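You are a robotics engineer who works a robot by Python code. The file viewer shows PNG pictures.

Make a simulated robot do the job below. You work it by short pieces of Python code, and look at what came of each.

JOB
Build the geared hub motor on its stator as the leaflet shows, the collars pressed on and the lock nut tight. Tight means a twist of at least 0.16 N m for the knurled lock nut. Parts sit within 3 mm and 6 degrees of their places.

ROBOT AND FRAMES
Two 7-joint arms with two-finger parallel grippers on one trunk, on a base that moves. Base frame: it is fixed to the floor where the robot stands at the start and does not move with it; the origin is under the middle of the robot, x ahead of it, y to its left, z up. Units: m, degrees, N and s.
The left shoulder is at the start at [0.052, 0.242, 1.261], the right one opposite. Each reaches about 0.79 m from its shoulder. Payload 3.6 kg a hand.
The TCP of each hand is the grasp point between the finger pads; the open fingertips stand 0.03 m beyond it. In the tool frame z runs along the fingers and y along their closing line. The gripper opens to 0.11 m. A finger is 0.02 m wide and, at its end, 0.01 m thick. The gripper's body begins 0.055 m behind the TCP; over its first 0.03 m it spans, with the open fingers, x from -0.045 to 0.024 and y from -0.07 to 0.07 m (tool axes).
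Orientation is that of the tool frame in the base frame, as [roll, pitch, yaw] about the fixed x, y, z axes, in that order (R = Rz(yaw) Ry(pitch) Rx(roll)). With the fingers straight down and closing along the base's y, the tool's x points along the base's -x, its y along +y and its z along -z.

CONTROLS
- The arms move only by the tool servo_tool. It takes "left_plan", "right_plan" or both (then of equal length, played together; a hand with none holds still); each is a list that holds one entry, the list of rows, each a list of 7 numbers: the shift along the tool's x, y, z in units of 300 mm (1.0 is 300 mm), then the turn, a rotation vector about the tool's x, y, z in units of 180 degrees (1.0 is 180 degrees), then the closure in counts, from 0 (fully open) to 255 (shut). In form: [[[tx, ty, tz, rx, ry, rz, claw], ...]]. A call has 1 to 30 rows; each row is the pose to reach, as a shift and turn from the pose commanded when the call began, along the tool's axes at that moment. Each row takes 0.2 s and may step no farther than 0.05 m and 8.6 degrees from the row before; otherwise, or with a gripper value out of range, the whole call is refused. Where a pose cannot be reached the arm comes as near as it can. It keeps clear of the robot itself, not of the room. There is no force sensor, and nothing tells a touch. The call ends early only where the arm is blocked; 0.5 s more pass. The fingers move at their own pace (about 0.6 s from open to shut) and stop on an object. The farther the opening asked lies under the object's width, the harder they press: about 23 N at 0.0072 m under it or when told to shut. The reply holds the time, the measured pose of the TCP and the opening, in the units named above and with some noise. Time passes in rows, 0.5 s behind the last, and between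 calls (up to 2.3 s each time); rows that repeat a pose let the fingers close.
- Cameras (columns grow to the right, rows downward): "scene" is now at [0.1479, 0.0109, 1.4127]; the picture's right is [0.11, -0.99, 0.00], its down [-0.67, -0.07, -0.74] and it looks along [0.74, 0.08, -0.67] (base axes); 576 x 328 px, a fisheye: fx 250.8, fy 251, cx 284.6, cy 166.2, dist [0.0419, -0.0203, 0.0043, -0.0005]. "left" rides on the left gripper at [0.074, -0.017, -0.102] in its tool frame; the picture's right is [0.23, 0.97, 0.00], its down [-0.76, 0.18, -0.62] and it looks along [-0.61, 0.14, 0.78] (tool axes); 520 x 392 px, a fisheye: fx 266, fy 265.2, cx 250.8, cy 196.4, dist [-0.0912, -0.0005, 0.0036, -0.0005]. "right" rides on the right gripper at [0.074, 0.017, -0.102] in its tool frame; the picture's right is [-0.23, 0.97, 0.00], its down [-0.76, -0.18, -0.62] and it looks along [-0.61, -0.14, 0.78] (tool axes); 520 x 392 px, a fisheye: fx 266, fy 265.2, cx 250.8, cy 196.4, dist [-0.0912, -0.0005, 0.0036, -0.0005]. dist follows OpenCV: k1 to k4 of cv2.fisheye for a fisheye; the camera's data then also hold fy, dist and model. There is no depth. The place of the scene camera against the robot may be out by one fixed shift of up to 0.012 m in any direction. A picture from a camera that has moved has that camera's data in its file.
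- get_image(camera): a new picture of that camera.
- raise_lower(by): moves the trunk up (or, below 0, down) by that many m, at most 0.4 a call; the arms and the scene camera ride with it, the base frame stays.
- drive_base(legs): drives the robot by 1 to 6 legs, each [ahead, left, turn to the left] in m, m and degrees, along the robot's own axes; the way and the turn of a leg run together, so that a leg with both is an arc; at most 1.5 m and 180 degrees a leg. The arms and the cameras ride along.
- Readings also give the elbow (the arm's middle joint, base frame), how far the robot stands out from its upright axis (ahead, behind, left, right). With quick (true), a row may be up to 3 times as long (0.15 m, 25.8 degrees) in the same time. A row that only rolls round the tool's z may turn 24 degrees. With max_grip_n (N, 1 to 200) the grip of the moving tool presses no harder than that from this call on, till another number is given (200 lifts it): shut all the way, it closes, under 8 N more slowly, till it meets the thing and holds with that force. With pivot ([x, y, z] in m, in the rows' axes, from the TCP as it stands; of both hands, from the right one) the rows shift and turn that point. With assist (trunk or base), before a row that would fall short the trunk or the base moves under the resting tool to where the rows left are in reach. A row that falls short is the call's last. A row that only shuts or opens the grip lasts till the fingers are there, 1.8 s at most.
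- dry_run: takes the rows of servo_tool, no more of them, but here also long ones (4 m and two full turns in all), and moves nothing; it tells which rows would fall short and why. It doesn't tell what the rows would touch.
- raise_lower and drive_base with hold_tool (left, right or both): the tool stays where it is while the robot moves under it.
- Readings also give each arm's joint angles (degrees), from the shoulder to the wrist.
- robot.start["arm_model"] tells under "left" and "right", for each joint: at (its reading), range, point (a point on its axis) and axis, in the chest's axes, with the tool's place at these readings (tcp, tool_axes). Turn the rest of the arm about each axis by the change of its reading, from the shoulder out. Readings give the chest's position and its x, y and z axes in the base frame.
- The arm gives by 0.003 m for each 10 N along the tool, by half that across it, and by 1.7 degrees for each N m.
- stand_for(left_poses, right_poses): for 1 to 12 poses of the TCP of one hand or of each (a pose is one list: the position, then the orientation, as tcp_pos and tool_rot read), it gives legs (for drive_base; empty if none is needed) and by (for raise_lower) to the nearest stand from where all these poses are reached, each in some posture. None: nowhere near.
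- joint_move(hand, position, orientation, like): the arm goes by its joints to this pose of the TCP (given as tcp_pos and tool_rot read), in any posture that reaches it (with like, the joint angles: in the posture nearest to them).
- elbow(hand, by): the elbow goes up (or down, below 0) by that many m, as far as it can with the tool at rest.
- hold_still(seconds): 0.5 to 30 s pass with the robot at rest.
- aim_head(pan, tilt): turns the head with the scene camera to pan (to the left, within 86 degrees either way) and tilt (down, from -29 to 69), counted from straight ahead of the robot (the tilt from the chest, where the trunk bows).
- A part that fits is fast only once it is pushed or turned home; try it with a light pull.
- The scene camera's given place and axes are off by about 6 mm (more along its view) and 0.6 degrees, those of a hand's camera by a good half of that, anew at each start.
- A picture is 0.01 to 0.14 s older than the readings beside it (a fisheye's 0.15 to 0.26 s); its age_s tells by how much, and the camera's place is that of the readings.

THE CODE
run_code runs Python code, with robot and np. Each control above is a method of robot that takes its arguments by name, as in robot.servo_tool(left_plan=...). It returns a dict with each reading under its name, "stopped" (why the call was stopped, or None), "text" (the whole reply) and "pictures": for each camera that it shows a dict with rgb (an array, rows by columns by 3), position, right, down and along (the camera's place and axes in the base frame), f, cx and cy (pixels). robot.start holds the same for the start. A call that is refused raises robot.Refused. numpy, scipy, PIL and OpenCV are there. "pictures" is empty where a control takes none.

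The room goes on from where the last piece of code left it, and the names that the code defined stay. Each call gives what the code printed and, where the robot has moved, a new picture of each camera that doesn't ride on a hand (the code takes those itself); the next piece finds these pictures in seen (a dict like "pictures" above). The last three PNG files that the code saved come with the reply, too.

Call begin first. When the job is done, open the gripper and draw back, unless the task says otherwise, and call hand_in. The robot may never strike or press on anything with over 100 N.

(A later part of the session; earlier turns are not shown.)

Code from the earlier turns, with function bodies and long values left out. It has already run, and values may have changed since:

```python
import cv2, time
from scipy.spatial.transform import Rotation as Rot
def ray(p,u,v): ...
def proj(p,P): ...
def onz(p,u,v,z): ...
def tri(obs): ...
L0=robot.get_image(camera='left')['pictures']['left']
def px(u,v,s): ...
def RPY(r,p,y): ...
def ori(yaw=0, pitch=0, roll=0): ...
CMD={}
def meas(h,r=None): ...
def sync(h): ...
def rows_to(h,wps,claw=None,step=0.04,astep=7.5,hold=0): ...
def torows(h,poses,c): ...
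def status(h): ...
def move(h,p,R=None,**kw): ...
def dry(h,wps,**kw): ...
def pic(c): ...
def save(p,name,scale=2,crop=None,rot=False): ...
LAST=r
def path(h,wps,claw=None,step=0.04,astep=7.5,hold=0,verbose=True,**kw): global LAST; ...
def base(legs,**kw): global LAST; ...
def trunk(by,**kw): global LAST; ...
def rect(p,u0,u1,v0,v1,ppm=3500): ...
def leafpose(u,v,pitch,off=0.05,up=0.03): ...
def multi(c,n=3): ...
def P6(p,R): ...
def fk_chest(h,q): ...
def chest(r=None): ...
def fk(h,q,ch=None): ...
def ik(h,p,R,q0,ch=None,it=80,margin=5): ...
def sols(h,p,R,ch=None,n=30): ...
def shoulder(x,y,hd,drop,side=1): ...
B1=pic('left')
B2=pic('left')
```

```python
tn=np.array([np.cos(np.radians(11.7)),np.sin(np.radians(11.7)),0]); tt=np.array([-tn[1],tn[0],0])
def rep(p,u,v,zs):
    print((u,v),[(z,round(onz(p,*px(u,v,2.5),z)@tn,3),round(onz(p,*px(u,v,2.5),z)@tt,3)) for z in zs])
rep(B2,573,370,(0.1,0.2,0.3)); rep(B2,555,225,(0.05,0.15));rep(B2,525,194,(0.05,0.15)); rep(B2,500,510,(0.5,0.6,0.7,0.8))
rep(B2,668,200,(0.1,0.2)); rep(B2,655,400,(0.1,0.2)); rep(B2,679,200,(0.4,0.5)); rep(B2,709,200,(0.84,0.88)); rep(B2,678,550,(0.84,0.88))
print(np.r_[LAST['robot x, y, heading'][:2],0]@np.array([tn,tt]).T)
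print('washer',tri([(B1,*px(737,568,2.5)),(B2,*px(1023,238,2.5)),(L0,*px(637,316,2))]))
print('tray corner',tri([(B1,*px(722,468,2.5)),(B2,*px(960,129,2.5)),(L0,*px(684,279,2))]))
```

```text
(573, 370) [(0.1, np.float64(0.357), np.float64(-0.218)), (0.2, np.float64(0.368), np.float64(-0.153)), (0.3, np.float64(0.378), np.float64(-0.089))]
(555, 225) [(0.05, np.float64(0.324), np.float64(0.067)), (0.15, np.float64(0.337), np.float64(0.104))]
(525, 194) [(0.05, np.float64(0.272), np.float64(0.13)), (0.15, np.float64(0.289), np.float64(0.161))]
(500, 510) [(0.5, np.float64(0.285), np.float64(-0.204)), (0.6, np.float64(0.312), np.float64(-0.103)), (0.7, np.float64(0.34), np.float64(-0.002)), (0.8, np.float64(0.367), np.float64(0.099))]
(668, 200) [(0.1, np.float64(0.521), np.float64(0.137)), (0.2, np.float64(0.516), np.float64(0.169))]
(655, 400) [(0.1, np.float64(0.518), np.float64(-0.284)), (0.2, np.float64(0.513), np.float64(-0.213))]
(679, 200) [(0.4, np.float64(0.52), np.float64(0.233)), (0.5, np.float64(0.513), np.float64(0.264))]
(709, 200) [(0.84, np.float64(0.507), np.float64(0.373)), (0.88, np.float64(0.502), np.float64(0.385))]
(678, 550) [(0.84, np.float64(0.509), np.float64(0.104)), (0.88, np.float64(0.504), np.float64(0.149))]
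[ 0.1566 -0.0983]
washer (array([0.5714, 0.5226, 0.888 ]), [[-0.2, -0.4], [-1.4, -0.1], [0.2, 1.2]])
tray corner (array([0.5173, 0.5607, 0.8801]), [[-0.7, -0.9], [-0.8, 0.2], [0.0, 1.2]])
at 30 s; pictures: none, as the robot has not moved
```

```python
def chest_at(x,y,hd,drop):
    Rz=Rot.from_euler('z',hd,degrees=True); c=np.array([x,y,0])+Rz.apply([0.035+0.28*drop,0,1.263-drop])
    return c,(Rz*Rot.from_euler('y',5.07+47*drop,degrees=True)).as_matrix()
for drop in(0.1,0.15):
  ch=chest_at(0.243,-0.039,0,drop)
  for p,y in [([0.688,-0.157,0.97],0),([0.688,-0.157,0.97],-90),([0.688,-0.157,1.1],-45),([0.72,-0.18,0.97],-45),([0.80,0.565,0.915],0),([0.875,0.24,0.915],0),([0.57,0.52,0.915],0),([0.6,0.27,0.915],0)]:
    q,e=ik('left',np.array(p),ori(y),[102,8,-87,93,130,-114,110+y],ch); print(drop,p,y,q.round(),round(e,4),fk('left',q,ch)[2][3].round(2))
```

```text
0.1 [0.688, -0.157, 0.97] 0 [ 100.   -9.  -90.   75.  125. -109.  119.] 0.0 [0.63 0.13 1.16]
0.1 [0.688, -0.157, 0.97] -90 [ 100.   -9.  -90.   75.  125. -109.   29.] 0.0 [0.63 0.13 1.16]
0.1 [0.688, -0.157, 1.1] -45 [ 117.  -10.  -87.   69.  146. -119.   76.] 0.0 [0.61 0.12 1.25]
0.1 [0.72, -0.18, 0.97] -45 [  99.  -16.  -89.   60.  124. -111.   66.] 0.0 [0.62 0.09 1.16]
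0.1 [0.8, 0.565, 0.915] 0 [  88.   48.  -69.   23.  109. -106.    8.] 0.0001 [0.55 0.41 1.12]
0.1 [0.875, 0.24, 0.915] 0 [  87.   31.  -75.   58.  113. -111.   62.] 0.0 [0.6  0.34 1.11]
0.1 [0.57, 0.52, 0.915] 0 [ 86. 102. -89. 107. 117. -92.  32.] 0.0 [0.29 0.51 1.17]
0.1 [0.6, 0.27, 0.915] 0 [  85.   76.  -86.  134.  112. -103.   90.] 0.0001 [0.43 0.5  1.14]
0.15 [0.688, -0.157, 0.97] 0 [ 109.   -8.  -88.   78.  133. -112.  123.] 0.0 [0.64 0.13 1.15]
0.15 [0.688, -0.157, 0.97] -90 [ 109.   -8.  -88.   78.  133. -112.   33.] 0.0 [0.64 0.13 1.15]
0.15 [0.688, -0.157, 1.1] -45 [ 126.  -11.  -85.   67.  154. -123.   78.] 0.0 [0.61 0.12 1.23]
0.15 [0.72, -0.18, 0.97] -45 [ 108.  -15.  -87.   63.  132. -115.   71.] 0.0001 [0.63 0.1  1.14]
0.15 [0.8, 0.565, 0.915] 0 [  93.   56.  -69.   38.  115. -116.   20.] 0.0 [0.54 0.44 1.09]
0.15 [0.875, 0.24, 0.915] 0 [  94.   34.  -76.   65.  120. -118.   69.] 0.0001 [0.61 0.36 1.08]
0.15 [0.57, 0.52, 0.915] 0 [  96.  106.  -86.  110.  124. -106.   37.] 0.0 [0.28 0.51 1.12]
0.15 [0.6, 0.27, 0.915] 0 [  96.   79.  -84.  138.  125. -110.   95.] 0.0001 [0.43 0.5  1.1 ]
at 30 s; pictures: none, as the robot has not moved
```

```python
path('left',[([0.5,0.48,1.1],ori(-30,0)),([0.54,0.45,1.1],ori(0,0))])
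def goto(x,y,hd):
    X,Y,H=LAST['robot x, y, heading']; legs=[]
    if abs(hd-H)>0.5: legs.append([0,0,hd-H]); H=hd
    d=Rot.from_euler('z',-H,degrees=True).apply([x-X,y-Y,0]); legs.append([float(d[0]),float(d[1]),0])
    return base(legs)
r=goto(0.240,-0.039,0); print(r['text'])
```

```text
left pos [0.5411 0.4493 1.0982] err(mm) [ 1.1 -0.7 -1.8] roterr [0.1 0.3 0.3] gap 0.11 J [122.5, 70.8, -95.6, 96.1, 148.2, -133.1, 63.9] t 33.3
None [0.2439, -0.0414, -0.1] [0.3025, -0.0401, 1.1644] [0.517, 0.289, 0.591, 0.61]
time_s: 35.7
left_tcp_pos: [0.7047, 0.3896, 1.0968]
left_tool_rot: [180.0, -0.1, 168.5]
left_finger_gap: 0.11
left_joint angles: [122.5, 70.9, -95.6, 96.2, 148.2, -133.1, 63.6]
left_elbow: [0.4441, 0.4858, 1.2109]
right_tcp_pos: [0.6245, -0.3899, 1.1204]
right_tool_rot: [180.0, 9.8, -179.6]
right_finger_gap: 0.1101
right_joint angles: [157.5, 76.6, -122.7, 126.1, -112.9, 117.5, -172.6]
right_elbow: [0.3825, -0.5809, 1.2358]
trunk travel left (down, up): [-0.278, 0.485]
robot x, y, heading: [0.2439, -0.0414, -0.1]
stands out: [0.517, 0.289, 0.591, 0.61]
chest position: [0.3025, -0.0401, 1.1644]
chest axes: [[0.9856, -0.0002, -0.1692], [0.0002, 1.0, -0.0001], [0.1692, 0.0001, 0.9856]]
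head pan, tilt: [0.0, 45.1]
at 36 s; pictures: scene
```

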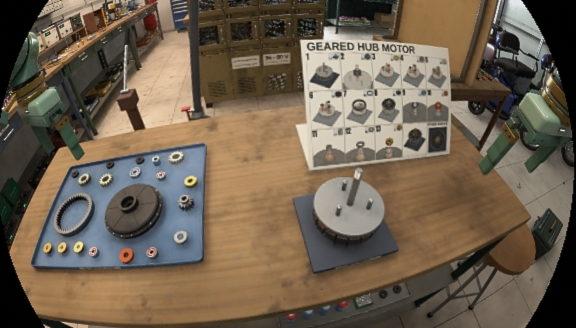

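```python
def hold(s=0.5):
    global LAST
    LAST=robot.hold_still(seconds=s); return LAST
move('left',[0.66,0.33,1.05],ori(0,0))
for i in range(5):
    hold(); p=pic('left'); print(LAST['time_s'],LAST['left_tcp_pos'],LAST['left_tool_rot'],p['position'],p['along'],p['age_s'])
for i in range(4):
    p=pic('left'); print(p['position'],p['along'],p['age_s'])
r=robot.get_image(camera='left'); print(r.keys())
P1=multi('left'); save(P1,'a.png',3)
```

```text
left pos [0.6594 0.3304 1.0516] err(mm) [-0.6  0.4  1.6] roterr [ 0.2 -0.1 -0.1] gap 0.11 J [119.7, 74.9, -97.7, 115.4, 141.5, -121.7, 82.7] t 37.5
38.0 [0.6605, 0.3307, 1.0519] [179.8, 0.2, 179.9] [0.585  0.3132 1.1524] [ 0.6081  0.1415 -0.7811] 0.167
38.5 [0.6604, 0.3308, 1.0519] [179.8, 0.2, 179.9] [0.585  0.3132 1.1524] [ 0.6081  0.1415 -0.7811] 0.176
39.0 [0.6604, 0.3307, 1.0519] [179.8, 0.2, 179.9] [0.585  0.3132 1.1524] [ 0.6081  0.1415 -0.7811] 0.185
39.5 [0.6604, 0.3307, 1.0519] [179.8, 0.2, 179.9] [0.585  0.3132 1.1524] [ 0.6081  0.1415 -0.7811] 0.16
40.0 [0.6604, 0.3307, 1.0519] [179.8, 0.2, 179.9] [0.585  0.3132 1.1524] [ 0.6081  0.1415 -0.7811] 0.169
[0.585  0.3132 1.1524] [ 0.6081  0.1415 -0.7811] 0.169
[0.585  0.3132 1.1524] [ 0.6081  0.1415 -0.7811] 0.169
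[0.585  0.3132 1.1524] [ 0.6081  0.1415 -0.7811] 0.169
[0.585  0.3132 1.1524] [ 0.6081  0.1415 -0.7811] 0.169
dict_keys(['stopped', 'text', 'taken', 'pictures'])
at 40 s; pictures: scene, a.png
```

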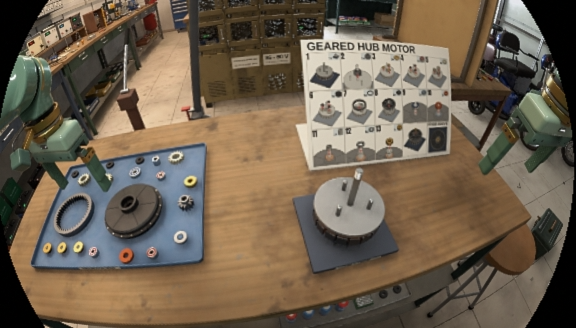

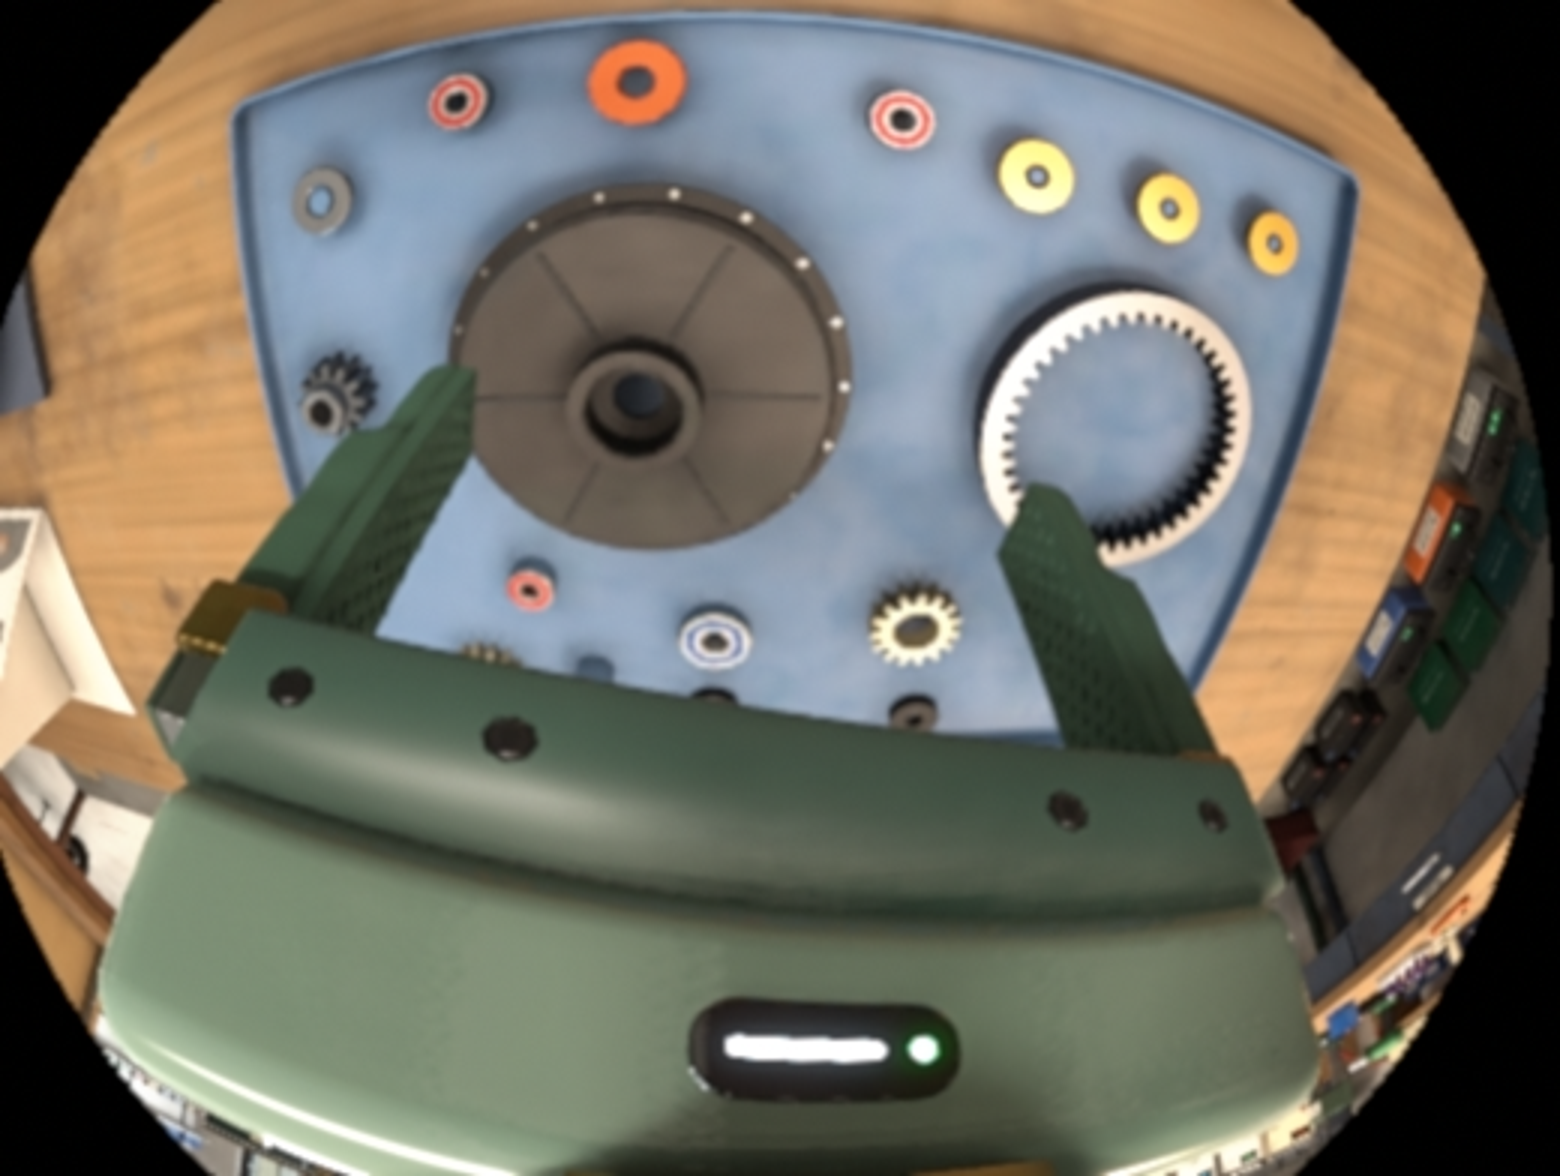

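```python
def shot(h,settle=0.5):
    if settle: hold(settle)
    p=pic(h); p['tcp']=meas(h); p['hand']=h; p['gap']=LAST[h+'_finger_gap']; return p
def camrel(p):
    t,R=p['tcp']; C=np.array([p['right'],p['down'],p['along']]).T
    return R.inv().apply(p['position']-t),np.degrees((R.inv()*Rot.from_matrix(C)).as_rotvec())
CV=[]
views=[([0.60,0.45,1.0],0,0,0),([0.60,0.45,1.0],-45,0,0),([0.59,0.43,1.0],-90,0,0),([0.60,0.40,1.02],-130,0,0),([0.60,0.45,1.02],-60,20,0),([0.60,0.45,1.0],40,0,0),([0.60,0.42,1.02],70,0,0),
([0.62,0.42,1.0],0,25,0),([0.62,0.42,1.02],0,-15,0),([0.62,0.45,1.02],0,0,20),([0.62,0.40,1.02],0,0,-20),([0.63,0.36,1.08],0,10,0),([0.63,0.28,1.0],0,0,0),([0.62,0.25,1.0],-60,0,0),([0.62,0.25,1.02],45,10,0)]
for p,y,pi,ro in views:
    t=dry('left',[(p,ori(y,pi,ro))])
    if 'every row' not in t: print('skip',p,y,t[:120]); continue
    if not move('left',p,ori(y,pi,ro),verbose=False): break
    s=shot('left'); CV.append(s); print(status('left')); print('   ',*camrel(s))
def sheet(ps,name,cols=4,scale=0.8,crop=None):
    ims=[(p['rgb'] if isinstance(p,dict) else p) for p in ps]
    if crop: ims=[i[crop[1]:crop[3],crop[0]:crop[2]] for i in ims]
    while len(ims)%cols: ims.append(np.zeros_like(ims[0]))
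    save(np.vstack([np.hstack(ims[i:i+cols]) for i in range(0,len(ims),cols)]),name,scale)
sheet(CV,'a.png',4,0.9,(0,0,520,270))
```

```text
left pos [0.5994 0.4509 1.0015] err(mm) [-0.6  0.9  1.5] roterr [ 0.2 -0.2 -0.1] gap 0.11 J [113.7, 96.1, -97.1, 114.4, 132.0, -119.4, 59.0] t 41.8
    [ 0.0741 -0.0167 -0.1009] [-32.3932 -25.6608  73.8542]
left pos [0.6001 0.4513 1.0019] err(mm) [0.1 1.3 1.9] roterr [-0.1  0.1  0. ] gap 0.11 J [112.2, 95.8, -95.8, 114.1, 132.1, -119.3, 13.9] t 43.9
    [ 0.0735 -0.0178 -0.1   ] [-32.47   -25.7603  73.7047]
left pos [0.5894 0.4313 1.0007] err(mm) [-0.6  1.3  0.7] roterr [0.1 0.2 0. ] gap 0.11 J [110.9, 96.6, -94.4, 119.1, 132.6, -119.4, -26.8] t 45.9
    [ 0.0734 -0.0162 -0.1017] [-32.3686 -25.6841  73.7979]
left pos [0.6001 0.4014 1.023 ] err(mm) [0.1 1.4 3. ] roterr [ 0.1  0.2 -0.1] gap 0.11 J [110.6, 92.3, -90.6, 121.2, 137.6, -123.2, -58.2] t 48.0
    [ 0.0725 -0.0165 -0.1003] [-32.3997 -25.6579  73.9075]
left pos [0.5996 0.4505 1.0208] err(mm) [-0.4  0.5  0.8] roterr [ 0.  -0.1 -0.1] gap 0.11 J [110.2, 103.1, -89.3, 109.7, 141.5, -107.3, -18.0] t 51.1
    [ 0.0748 -0.017  -0.1023] [-32.3863 -25.8     73.808 ]
left pos [0.6007 0.4502 1.0021] err(mm) [0.7 0.2 2.1] roterr [ 0.1  0.1 -0.1] gap 0.11 J [87.2, 96.8, -69.9, 114.8, 134.0, -117.9, 98.1] t 54.7
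    [ 0.0737 -0.0141 -0.1004] [-32.5229 -25.8589  73.9097]
left pos [0.5998 0.4214 1.0225] err(mm) [-0.2  1.4  2.5] roterr [ 0.4  0.2 -0.3] gap 0.11 J [84.3, 94.5, -62.6, 118.7, 139.5, -123.8, 137.9] t 56.3
    [ 0.0744 -0.0173 -0.1011] [-32.4464 -25.8008  73.6888]
left pos [0.621  0.4214 1.0006] err(mm) [1.  1.4 0.6] roterr [ 0.2 -0.  -0. ] gap 0.11 J [95.2, 107.0, -80.5, 130.0, 107.3, -82.5, 48.4] t 59.3
    [ 0.0761 -0.0191 -0.1022] [-32.437  -25.8162  73.7148]
left pos [0.6205 0.4224 1.0222] err(mm) [0.5 2.4 2.2] roterr [ 0.1  0.1 -0.1] gap 0.11 J [92.9, 81.9, -71.3, 105.1, 163.2, -153.6, 90.1] t 61.3
    [ 0.0748 -0.0182 -0.0995] [-32.449  -25.8944  73.7212]
left pos [0.6193 0.4506 1.0214] err(mm) [-0.7  0.6  1.4] roterr [ 0.2  0.1 -0. ] gap 0.11 J [87.5, 88.2, -66.7, 119.9, 131.7, -141.1, 82.3] t 63.1
    [ 0.073  -0.0161 -0.1019] [-32.4199 -25.673   73.6533]
left pos [0.6199 0.4008 1.0201] err(mm) [-0.1  0.8  0.1] roterr [ 0.3  0.2 -0.1] gap 0.11 J [85.3, 93.3, -66.1, 108.6, 149.8, -113.1, 54.7] t 65.8
    [ 0.0764 -0.0172 -0.1005] [-32.667  -25.8302  73.7322]
left pos [0.629  0.3608 1.0807] err(mm) [-1.   0.8  0.7] roterr [0.2 0.1 0. ] gap 0.11 J [92.1, 85.9, -56.5, 123.7, 144.4, -130.2, 85.4] t 67.4
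    [ 0.0746 -0.0184 -0.0999] [-32.6143 -25.8644  73.8164]
left pos [0.6281 0.2804 1.0009] err(mm) [-1.9  0.4  0.9] roterr [ 0.1 -0.2 -0.3] gap 0.11 J [85.4, 73.4, -64.2, 128.2, 138.7, -127.0, 99.0] t 69.1
    [ 0.0743 -0.0162 -0.1   ] [-32.5047 -25.7315  73.8328]
left pos [0.619  0.2521 1.0009] err(mm) [-1.   2.1  0.9] roterr [ 0.  -0.1 -0.1] gap 0.11 J [79.9, 68.4, -57.6, 131.6, 141.8, -132.4, 50.0] t 71.6
    [ 0.0736 -0.0178 -0.0999] [-32.4636 -25.8876  73.7292]
left pos [0.6193 0.2493 1.0189] err(mm) [-0.7 -0.7 -1.1] roterr [ 0.1 -0.2 -0.1] gap 0.11 J [102.9, 68.9, -79.0, 136.7, 136.6, -128.2, 157.7] t 75.6
    [ 0.0727 -0.016  -0.1032] [-32.5283 -25.6699  73.8101]
at 76 s; pictures: scene, a.png
```

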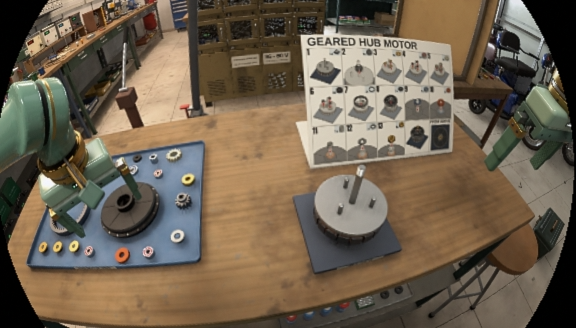

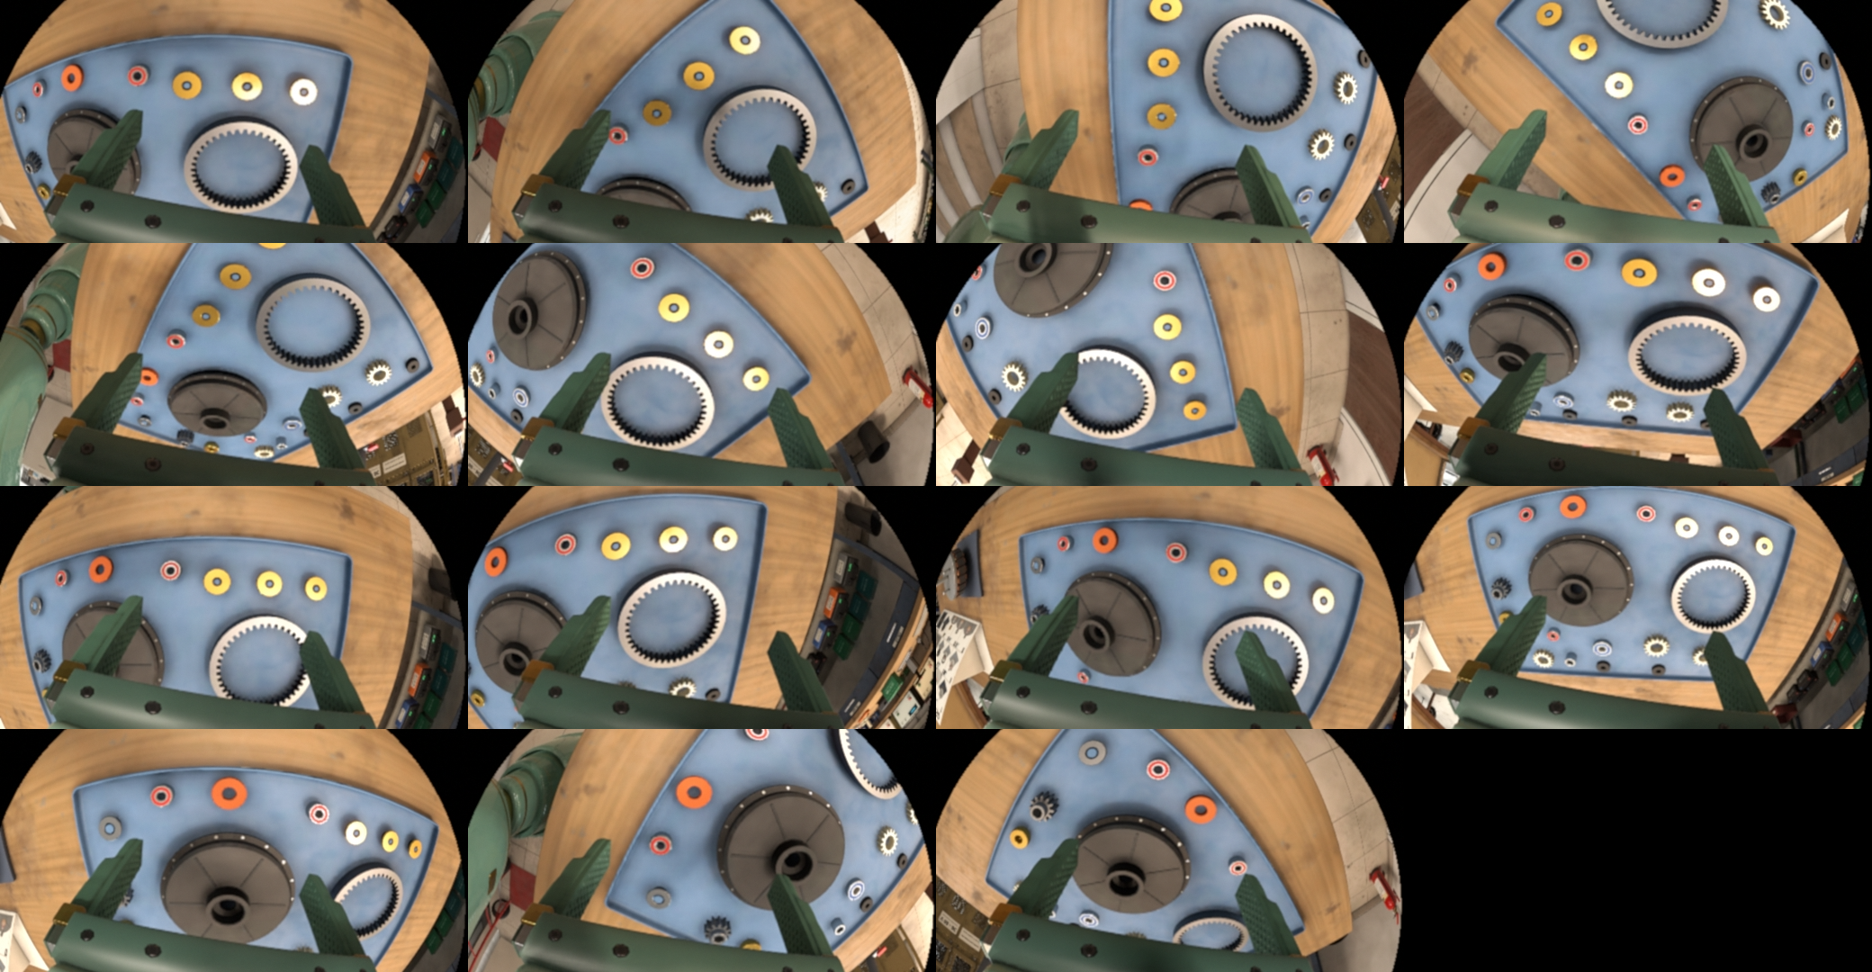

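```python
def camT(p):
    C=np.array([p['right'],p['down'],p['along']]).T
    return np.array(p['position'],float),Rot.from_matrix(C)
rel=[camrel(s) for s in CV]
CR={'left':(np.mean([r[0] for r in rel],0),Rot.from_rotvec(np.radians(np.mean([r[1] for r in rel],0))))}
print(CR['left'][0],CR['left'][1].as_matrix().T)
def tcp_from_cam(p,h):
    c,C=camT(p); R=C*CR[h][1].inv(); return c-R.apply(CR[h][0]),R
for s,(p,y,pi,ro) in zip(CV,views):
    t,R=tcp_from_cam(s,'left'); print(((t-p)*1000).round(1),np.degrees((R*ori(y,pi,ro).inv()).as_rotvec()).round(2),'  reading',((s['tcp'][0]-p)*1000).round(1))
```

```text
[ 0.0741 -0.017  -0.1009] [[ 0.2271  0.9739  0.    ]
 [-0.7621  0.1777 -0.6227]
 [-0.6064  0.1414  0.7825]]
[-0.8  1.2  1.3] [ 0.22 -0.07 -0.14]   reading [-0.6  0.9  1.5]
[0.  0.3 1. ] [-0.08  0.08  0.07]   reading [0.1 1.3 1.9]
[0.2 0.8 1.3] [0.22 0.22 0.  ]   reading [-0.6  1.3  0.7]
[-0.4  0.1  2.2] [ 0.13  0.09 -0.19]   reading [0.1 1.4 3. ]
[-1.2  1.4  1.8] [ 0.05 -0.02 -0.13]   reading [-0.4  0.5  0.8]
[-0.6  2.7  1.7] [ 0.15  0.03 -0.24]   reading [0.7 0.2 2.1]
[0.  1.1 2.7] [ 0.38  0.12 -0.23]   reading [-0.2  1.4  2.5]
[-1.4 -0.8  0.9] [ 0.1  -0.02 -0.  ]   reading [1.  1.4 0.6]
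[-0.3  1.   1. ] [ 0.01  0.02 -0.09]   reading [0.5 2.4 2.2]
[0.3 1.2 2.6] [0.18 0.13 0.16]   reading [-0.7  0.6  1.4]
[-2.1  0.7 -0. ] [ 0.4   0.06 -0.01]   reading [-0.1  0.8  0.1]
[-1.  -0.5 -0.2] [ 0.27 -0.04 -0.01]   reading [-1.   0.8  0.7]
[-2.1  1.2 -0. ] [ 0.16 -0.18 -0.33]   reading [-1.9  0.4  0.9]
[-1.5  1.  -0. ] [-0.06 -0.06 -0.09]   reading [-1.   2.1  0.9]
[-0.9  0.8  1.3] [ 0.11 -0.11 -0.09]   reading [-0.7 -0.7 -1.1]
at 76 s; pictures: none, as the robot has not moved
```

```python
from scipy.optimize import least_squares
from scipy.ndimage import map_coordinates, gaussian_filter1d, gaussian_filter
def rays(p,uv):
    uv=np.asarray(uv,float); x=(uv[...,0]-p['cx'])/p['f']; y=(uv[...,1]-p['cy'])/p['fy']; td=np.hypot(x,y); k=p['dist']; t=td.copy()
    for _ in range(12):
        t2=t*t; f=t*(1+k[0]*t2+k[1]*t2**2+k[2]*t2**3+k[3]*t2**4)-td
        t=t-f/(1+3*k[0]*t2+5*k[1]*t2**2+7*k[2]*t2**3+9*k[3]*t2**4)
    s=np.sin(t)/np.maximum(td,1e-12)
    return (x*s)[...,None]*p['right']+(y*s)[...,None]*p['down']+np.cos(t)[...,None]*p['along']
def ortho(p,c,half=0.03,res=0.0002):
    n=int(2*half/res); g=(np.arange(n)-(n-1)/2)*res
    X,Y=np.meshgrid(-g,-g,indexing='ij')   # rows: +x up, cols: +y left
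    P=np.stack([c[0]+X,c[1]+Y,np.full_like(X,c[2])],-1); m=proj(p,P).astype(np.float32)
    return cv2.remap(p['rgb'],m[...,0],m[...,1],cv2.INTER_CUBIC)
def circfit(p,c,r,w=(1,0,0),pol=-1,win=0.004,n=72,it=3,fixr=False,mask=None,ax=None):
    im=p['rgb'].astype(float)@np.array(w,float); c=np.array(c,float); a=np.linspace(0,2*np.pi,n,endpoint=False)
    E=np.eye(3) if ax is None else ax
    U=np.outer(np.cos(a),E[:,0])+np.outer(np.sin(a),E[:,1])
    for k in range(it):
        s=np.arange(-win,win+1e-9,0.0001); P=c+U[:,None,:]*(r+s)[None,:,None]; m=proj(p,P)
        v=map_coordinates(im,[m[...,1],m[...,0]],order=3,cval=np.nan)
        g=gaussian_filter1d(v,3,axis=1,order=1); g=np.abs(g) if pol==0 else g*pol
        ok=np.isfinite(g).all(1); g=np.nan_to_num(g); j=g.argmax(1); st=g.max(1); ok&=(j>1)&(j<len(s)-2)
        if mask is not None: ok&=mask(U)
        if ok.sum()<8: return None
        ok&=st>0.35*np.median(st[ok])
        xy=np.c_[np.cos(a),np.sin(a)][ok]*(r+s[j[ok]])[:,None]
        f=least_squares(lambda x:np.linalg.norm(xy-x[:2],axis=1)-(r if fixr else x[2]),[0,0,r],loss='cauchy',f_scale=0.0003)
        c=c+E[:,0]*f.x[0]+E[:,1]*f.x[1]; r=r if fixr else f.x[2]; win=max(0.0018,win*0.6)
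    inl=np.abs(f.fun)<0.0005
    return dict(c=c,r=r,inl=inl.sum()/n,rms=np.sqrt(np.mean(f.fun[inl]**2)) if inl.any() else 1,uv=proj(p,c))
F0={'w1':(1274,243),'w2':(1168,208),'w3':(1037,176),'b1':(902,119),'seal':(637,82),'b2':(458,102),'ring':(1120,425),'b3':(530,590),'blue':(715,640),'gw':(322,200)}
FE={k:onz(P1,*px(*v,3),0.888) for k,v in F0.items()}
print(FE)
sheet([ortho(s,FE[k],0.025,0.0003) for k in('w2','b1','seal') for s in CV[:12]],'a.png',12,0.9)
```

```text
{'w1': array([0.5692, 0.5249, 0.888 ]), 'w2': array([0.5803, 0.4694, 0.888 ]), 'w3': array([0.591, 0.415, 0.888]), 'b1': array([0.5873, 0.3639, 0.888 ]), 'seal': array([0.594 , 0.2771, 0.888 ]), 'b2': array([0.6063, 0.2157, 0.888 ]), 'ring': array([0.6745, 0.4859, 0.888 ]), 'b3': array([0.8127, 0.2656, 0.888 ]), 'blue': array([0.8226, 0.3508, 0.888 ]), 'gw': array([0.6456, 0.1633, 0.888 ])}
at 76 s; pictures: a.png
```

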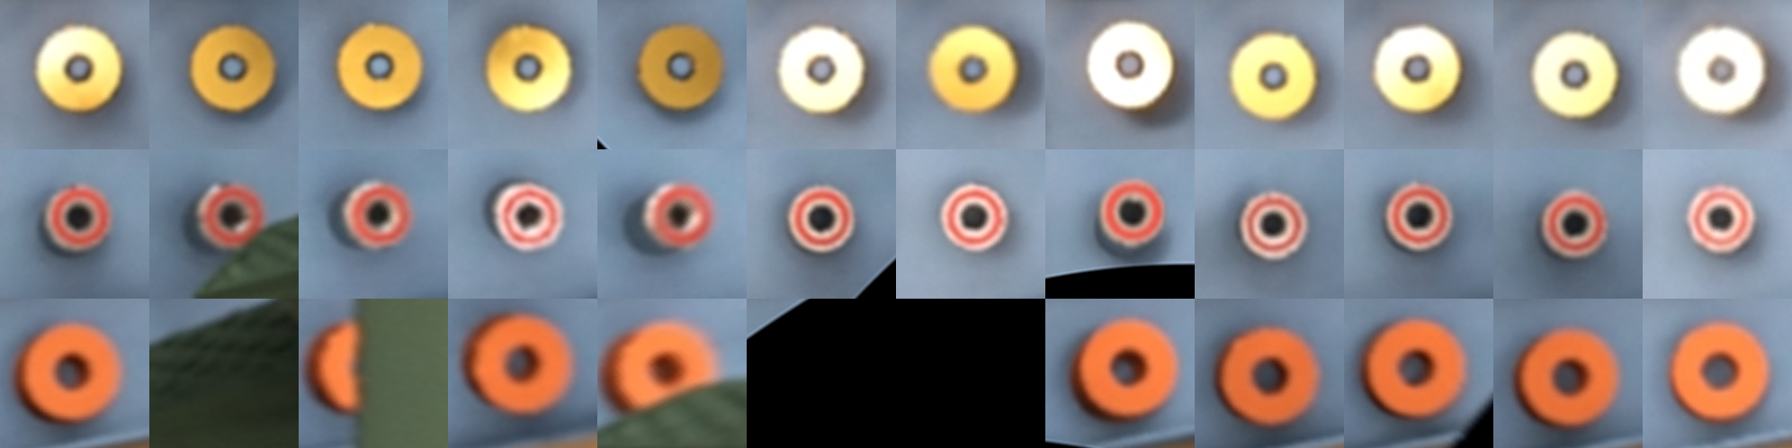

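```python
def inview(p,c,m=12):
    u,v=proj(p,c); return (m<v<215) and np.hypot(u-p['cx'],v-p['cy'])<245
SPEC={'w1':(0.0155,(1,0,0)),'w2':(0.0155,(1,0,0)),'w3':(0.0155,(1,0,0)),'b1':(0.0095,(1,-1,0)),'b2':(0.0095,(1,-1,0)),'seal':(0.0185,(1,0,0))}
OBS=[]
for i,s in enumerate(CV):
    for k,(r,w) in SPEC.items():
        if not inview(s,FE[k]): continue
        f=circfit(s,FE[k],r,w)
        if f and f['inl']>0.8 and abs(f['r']-r)<0.0015: OBS.append((i,k,f['uv'],f['r']))
print(len(OBS),{k:(sum(o[1]==k for o in OBS),np.round(np.mean([o[3] for o in OBS if o[1]==k]),4)) for k in SPEC})
def mkcam(p,t,R,cr):
    q=dict(p); C=(R*cr[1]).as_matrix(); q['position']=t+R.apply(cr[0]); q['right'],q['down'],q['along']=C.T; return q
def BA(CV,OBS,poses,cr0,FE,free=None):
    ks=sorted({o[1] for o in OBS}); nv=len(CV)
    def un(x): return (cr0[0]+x[:3],cr0[1]*Rot.from_rotvec(x[3:6])),{k:FE[k]+x[6+3*j:9+3*j] for j,k in enumerate(ks)}
    n0=6+3*len(ks)
    def res(x):
        cr,X=un(x); cams=[]
        for i in range(nv):
            t,R=poses[i]
            if free: d=x[n0+6*i:n0+6*i+6]; t=t+d[:3]; R=Rot.from_rotvec(d[3:])*R
            cams.append(mkcam(CV[i],t,R,cr))
        r=np.concatenate([proj(cams[i],X[k])-uv for i,k,uv,_ in OBS])/0.25
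        r=np.r_[r,x[:3]/0.004,x[3:6]/0.008]
        if free: r=np.r_[r,(x[n0:].reshape(-1,6)/np.r_[[free[0]]*3,[free[1]]*3]).ravel()]
        return r
    f=least_squares(res,np.zeros(n0+(6*nv if free else 0)),x_scale=0.001,loss='soft_l1',f_scale=2)
    cr,X=un(f.x); sd=np.sqrt(np.diag(np.linalg.inv(f.jac.T@f.jac)))
    print('rms px',np.sqrt(np.mean((f.fun[:2*len(OBS)]*0.25)**2)).round(3),'dt',(f.x[:3]*1000).round(2),'+-',(sd[:3]*1000).round(2),'dr',np.degrees(f.x[3:6]).round(2),'cost',round(f.cost,1))
    return cr,X,f
PS={'cam':[tcp_from_cam(s,'left') for s in CV],'read':[s['tcp'] for s in CV],'cmd':[(np.array(p),ori(y,pi,ro)) for p,y,pi,ro in views]}
for k,v in PS.items():
    print(k); cr,X,f=BA(CV,OBS,v,CR['left'],FE); print(X)
```

```text
numpy/_core/fromnumeric.py:3860: RuntimeWarning: Mean of empty slice.
  return _methods._mean(a, axis=axis, dtype=dtype,
numpy/_core/_methods.py:144: RuntimeWarning: invalid value encountered in scalar divide
  ret = ret.dtype.type(ret / rcount)
35 {'w1': (7, np.float64(0.0142)), 'w2': (4, np.float64(0.0141)), 'w3': (3, np.float64(0.0141)), 'b1': (14, np.float64(0.0097)), 'b2': (7, np.float64(0.0099)), 'seal': (0, np.float64(nan))}
cam
rms px 0.656 dt [-2.06  2.78 -3.25] +- [0.47 0.42 0.38] dr [ 0.34 -0.68  0.12] cost 135.3
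{'b1': array([0.5891, 0.3633, 0.8955]), 'b2': array([0.6063, 0.2166, 0.8959]), 'w1': array([0.5728, 0.5227, 0.8925]), 'w2': array([0.5828, 0.4665, 0.8946]), 'w3': array([0.593 , 0.4126, 0.8953])}
read
rms px 0.552 dt [ 0.95  0.07 -3.4 ] +- [0.49 0.37 0.31] dr [-0.54 -0.2   0.17] cost 109.0
{'b1': array([0.5895, 0.3633, 0.8961]), 'b2': array([0.6078, 0.2151, 0.893 ]), 'w1': array([0.5723, 0.5205, 0.897 ]), 'w2': array([0.5819, 0.4661, 0.8981]), 'w3': array([0.5929, 0.4135, 0.8956])}
cmd
rms px 0.277 dt [-0.3   1.96 -3.76] +- [0.43 0.32 0.29] dr [-0.18 -0.49 -0.14] cost 38.2
{'b1': array([0.5901, 0.362 , 0.8954]), 'b2': array([0.6082, 0.2152, 0.8968]), 'w1': array([0.5726, 0.5197, 0.8939]), 'w2': array([0.583 , 0.4657, 0.8946]), 'w3': array([0.5937, 0.4121, 0.8945])}
at 76 s; pictures: none, as the robot has not moved
```

```python
SPEC={'w1':(0.014,(1,0,0)),'w2':(0.014,(1,0,0)),'w3':(0.014,(1,0,0)),'b1':(0.0097,(1,-1,0)),'b2':(0.0097,(1,-1,0)),'b3':(0.0097,(1,-1,0))}
FE.update(X); FE['b3']=onz(mkcam(P1,np.array([0.66,0.33,1.05]),ori(0),cr),*px(530,590,3),0.896)
OBS=[]
for i,s in enumerate(CV):
    s=mkcam(s,*PS['cmd'][i],cr)
    for k,(r,w) in SPEC.items():
        if not inview(s,FE[k]): continue
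        f=circfit(s,FE[k],r,w,win=0.003)
        if f and f['inl']>0.75 and abs(f['r']-r)<0.001: OBS.append((i,k,f['uv'],f['r']))
print(len(OBS),{k:sum(o[1]==k for o in OBS) for k in SPEC})
def estG(cmds,reads):
    dR=np.mean([(R*Q.inv()).as_rotvec() for (q,Q),(t,R) in zip(cmds,reads)],0); G=Rot.from_rotvec(dR)
    g=np.mean([t-G.apply(q) for (q,Q),(t,R) in zip(cmds,reads)],0); return g,G
g,G=estG(PS['cmd']*2,PS['cam']+PS['read']); print(g,np.degrees(G.as_rotvec()))
PS['cmdG']=[(g+G.apply(q),G*Q) for q,Q in PS['cmd']]
cr,X,f=BA(CV,OBS,PS['cmdG'],CR['left'],FE); print(X)
cr,X,f=BA(CV,OBS,PS['cmdG'],CR['left'],FE,free=(0.0002,0.0005)); print(X)
n0=6+3*len(X); print((f.x[n0:].reshape(-1,6)*np.r_[[1000]*3,[57.3]*3]).round(2))
```

```text
58 {'w1': 11, 'w2': 13, 'w3': 11, 'b1': 14, 'b2': 7, 'b3': 2}
[-0.0016  0.0044  0.0005] [ 0.1411  0.0234 -0.0902]
rms px 0.292 dt [-0.16  1.63 -3.55] +- [0.37 0.25 0.23] dr [-0.24 -0.43 -0.12] cost 69.0
{'b1': array([0.5895, 0.3632, 0.8965]), 'b2': array([0.6074, 0.2164, 0.8973]), 'b3': array([0.8153, 0.2637, 0.8935]), 'w1': array([0.5721, 0.521 , 0.8955]), 'w2': array([0.5826, 0.4671, 0.8956]), 'w3': array([0.5931, 0.4131, 0.8959])}
rms px 0.141 dt [-0.05  1.41 -3.3 ] +- [0.42 0.32 0.39] dr [-0.29 -0.39 -0.1 ] cost 30.8
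{'b1': array([0.5895, 0.3632, 0.8963]), 'b2': array([0.6075, 0.2163, 0.8968]), 'b3': array([0.8148, 0.2639, 0.8938]), 'w1': array([0.5721, 0.5209, 0.8954]), 'w2': array([0.5826, 0.467 , 0.8956]), 'w3': array([0.593 , 0.4131, 0.8957])}
[[-0.21 -0.03 -0.01 -0.01  0.01 -0.  ]
 [ 0.09 -0.06 -0.02 -0.   -0.    0.01]
 [-0.04  0.22 -0.07  0.01  0.    0.  ]
 [ 0.04 -0.1   0.13 -0.01 -0.01 -0.  ]
 [-0.05 -0.29  0.12 -0.01  0.    0.  ]
 [ 0.03 -0.11  0.07 -0.   -0.   -0.  ]
 [-0.03  0.24  0.12  0.01  0.   -0.01]
 [-0.    0.19 -0.11  0.   -0.   -0.  ]
 [ 0.44 -0.12  0.07 -0.01 -0.01 -0.  ]
 [ 0.17  0.16  0.12  0.01 -0.01  0.01]
 [-0.26 -0.01 -0.19  0.    0.01  0.  ]
 [-0.38 -0.04 -0.17 -0.    0.02  0.01]
 [ 0.01  0.02 -0.03  0.01 -0.   -0.03]
 [ 0.02  0.05 -0.02  0.   -0.    0.  ]
 [ 0.18 -0.09 -0.03 -0.01 -0.01  0.  ]]
at 76 s; pictures: none, as the robot has not moved
```

```python
CAL={'left':cr}; FE.update(X)
CMD['left']=(g+G.apply(CMD['left'][0]),G*CMD['left'][1])
CVc=[mkcam(s,*PS['cmdG'][i],cr) for i,s in enumerate(CV)]
for i,s in enumerate(CVc): s['cmd']=PS['cmdG'][i]
LOG={'left':[],'right':[]}
def shot(h,settle=0.5):
    if settle: hold(settle)
    p=pic(h); p['tcp']=meas(h); p['hand']=h; p['gap']=LAST[h+'_finger_gap']; p['cmd']=CMD[h]
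    if h in CR: p['tcpcam']=tcp_from_cam(p,h); LOG[h].append((CMD[h],p['tcp'],p['tcpcam']))
    return mkcam(p,*CMD[h],CAL[h]) if h in CAL else p
def go(h,p,R,**kw):
    t=dry(h,[(p,R)])
    if 'every row' not in t: print('skip',p,t[:200]); return False
    return move(h,p,R,**kw)
move('left',[0.62,0.28,1.02],ori(0,0))
SV=[]
for p,R in [([0.60,0.47,0.99],ori(0,20)),([0.59,0.47,0.95],ori(-60,35)),([0.60,0.40,0.945],ori(-70,40))]:
    if go('left',p,R): SV.append(shot('left'))
for i,s in enumerate(SV[1:]): save(s,f's{i}.png',3.5,(60,0,460,250))
```

```text
left pos [0.6212 0.2806 1.0185] err(mm) [ 1.2  0.6 -1.5] roterr [ 0.   0.1 -0.3] gap 0.11 J [93.9, 74.6, -69.7, 129.3, 143.2, -127.7, 100.4] t 77.3
left pos [0.5992 0.4694 0.9905] err(mm) [-0.8 -0.6  0.5] roterr [-0.   0.2  0. ] gap 0.11 J [86.3, 110.6, -75.8, 122.2, 113.5, -81.4, 36.4] t 78.8
left pos [0.5897 0.4697 0.9498] err(mm) [-0.3 -0.3 -0.2] roterr [-0.  -0.1 -0.1] gap 0.11 J [97.5, 108.7, -95.3, 102.7, 147.0, -82.5, -51.3] t 81.6
left pos [0.5983 0.3994 0.9435] err(mm) [-1.7 -0.6 -1.5] roterr [-0.2  0.2  0.1] gap 0.11 J [100.2, 105.2, -100.7, 109.5, 148.3, -78.4, -55.0] t 83.4
at 84 s; pictures: scene, s0.png, s1.png
```

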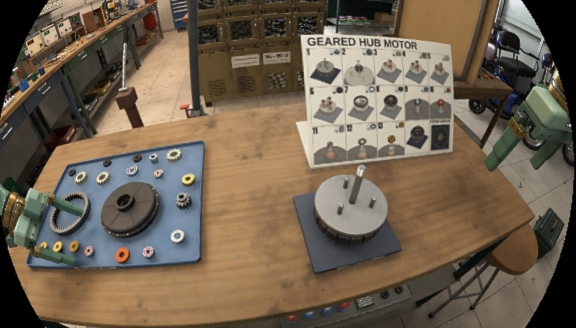

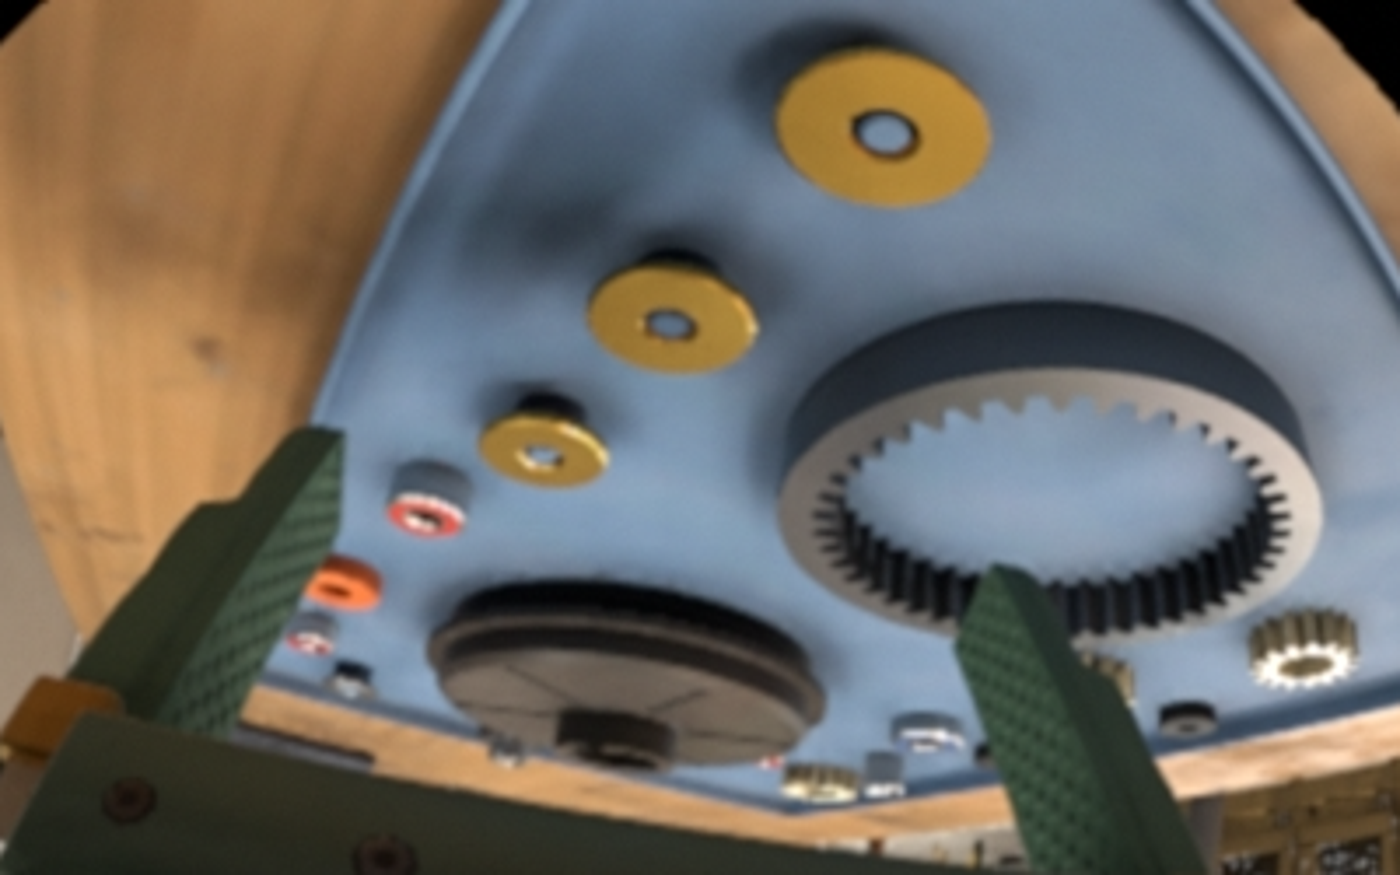

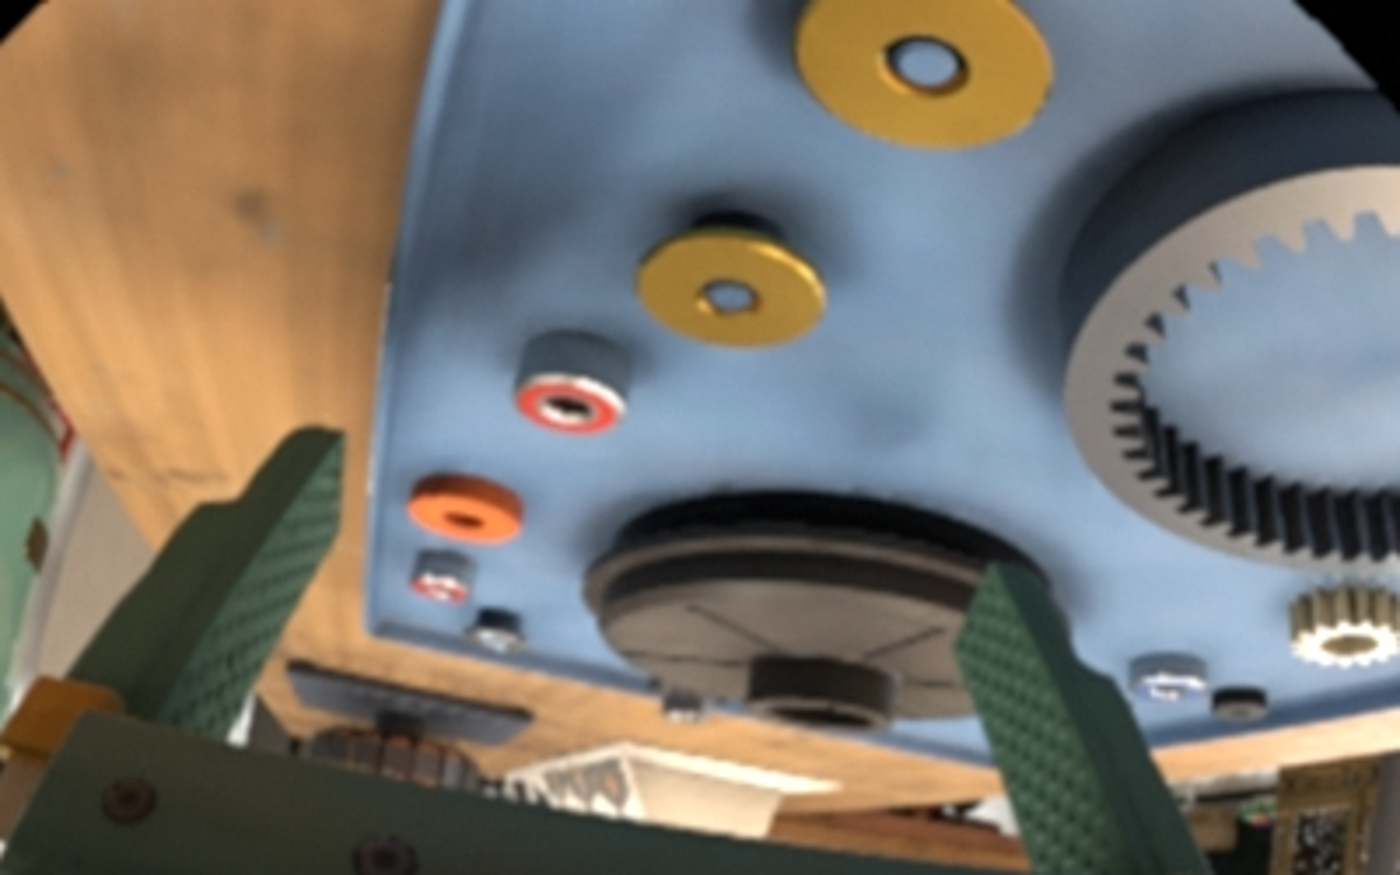

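```python
move('left',[0.62,0.40,1.01],ori(-20,10))
for p,R in [([0.74,0.50,0.98],ori(10,10)),([0.77,0.52,0.98],ori(-40,10)),([0.80,0.40,0.98],ori(0,10)),([0.81,0.38,0.98],ori(-70,10)),([0.82,0.30,0.98],ori(30,10)),([0.83,0.26,0.98],ori(-20,10)),([0.82,0.24,0.98],ori(-80,10)),([0.75,0.18,0.98],ori(-60,10)),([0.74,0.17,0.98],ori(0,0)),([0.70,0.17,0.96],ori(10,30)),([0.66,0.18,0.98],ori(-30,0))]:
    if go('left',p,R): SV.append(shot('left'))
sheet(SV[3:],'a.png',4,0.95,(0,0,520,260))
```

```text
left pos [0.6215 0.4008 1.0104] err(mm) [1.5 0.8 0.4] roterr [ 0.2 -0.4  0.3] gap 0.11 J [94.7, 96.1, -75.9, 122.4, 126.9, -105.1, 40.0] t 86.1
left pos [0.739  0.4996 0.9794] err(mm) [-1.  -0.4 -0.6] roterr [-0.   0.1 -0.1] gap 0.11 J [90.9, 77.8, -75.7, 85.0, 116.9, -103.0, 48.9] t 87.3
left pos [0.7695 0.5194 0.9808] err(mm) [-0.5 -0.6  0.8] roterr [-0.2  0.   0.2] gap 0.11 J [88.6, 68.6, -68.6, 63.6, 124.6, -110.4, -9.9] t 89.6
left pos [0.7994 0.401  0.9801] err(mm) [-0.6  1.   0.1] roterr [ 0.2 -0.3  0.3] gap 0.11 J [91.9, 64.1, -75.4, 84.5, 115.3, -105.3, 53.2] t 91.7
left pos [0.8097 0.3811 0.98  ] err(mm) [-0.3  1.1  0. ] roterr [-0.2  0.2  0. ] gap 0.11 J [90.0, 57.6, -69.5, 72.6, 127.9, -115.2, -17.3] t 94.6
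left pos [0.821  0.3012 0.9796] err(mm) [ 1.   1.2 -0.4] roterr [0.1 0.2 0. ] gap 0.11 J [102.2, 51.9, -88.9, 87.6, 116.1, -107.5, 99.9] t 98.2
left pos [0.8305 0.2608 0.9794] err(mm) [ 0.5  0.8 -0.6] roterr [-0.  -0.1 -0. ] gap 0.11 J [95.8, 49.4, -79.2, 86.3, 117.1, -105.7, 49.7] t 100.5
left pos [0.8207 0.24   0.9795] err(mm) [ 0.7  0.  -0.5] roterr [-0.  -0.3 -0.2] gap 0.11 J [90.4, 46.0, -70.2, 81.7, 126.6, -115.3, -7.3] t 102.9
left pos [0.7499 0.1825 0.978 ] err(mm) [-0.1  2.5 -2. ] roterr [-0.1 -0.3  0.2] gap 0.11 J [92.4, 51.0, -76.0, 106.4, 122.3, -107.5, 29.1] t 104.5
left pos [0.7407 0.1697 0.9799] err(mm) [ 0.7 -0.3 -0.1] roterr [-0.   0.1  0.3] gap 0.11 J [106.2, 45.2, -93.1, 104.1, 129.4, -109.3, 94.2] t 107.2
left pos [0.7004 0.1703 0.9605] err(mm) [0.4 0.3 0.5] roterr [-0.2 -0.1  0.2] gap 0.11 J [102.5, 53.5, -97.1, 135.0, 89.8, -104.8, 126.9] t 109.1
left pos [0.6589 0.1794 0.9795] err(mm) [-1.1 -0.6 -0.5] roterr [-0.1  0.1 -0.3] gap 0.11 J [107.0, 54.9, -92.9, 124.0, 129.5, -109.2, 73.8] t 111.3
at 112 s; pictures: scene, a.png
```

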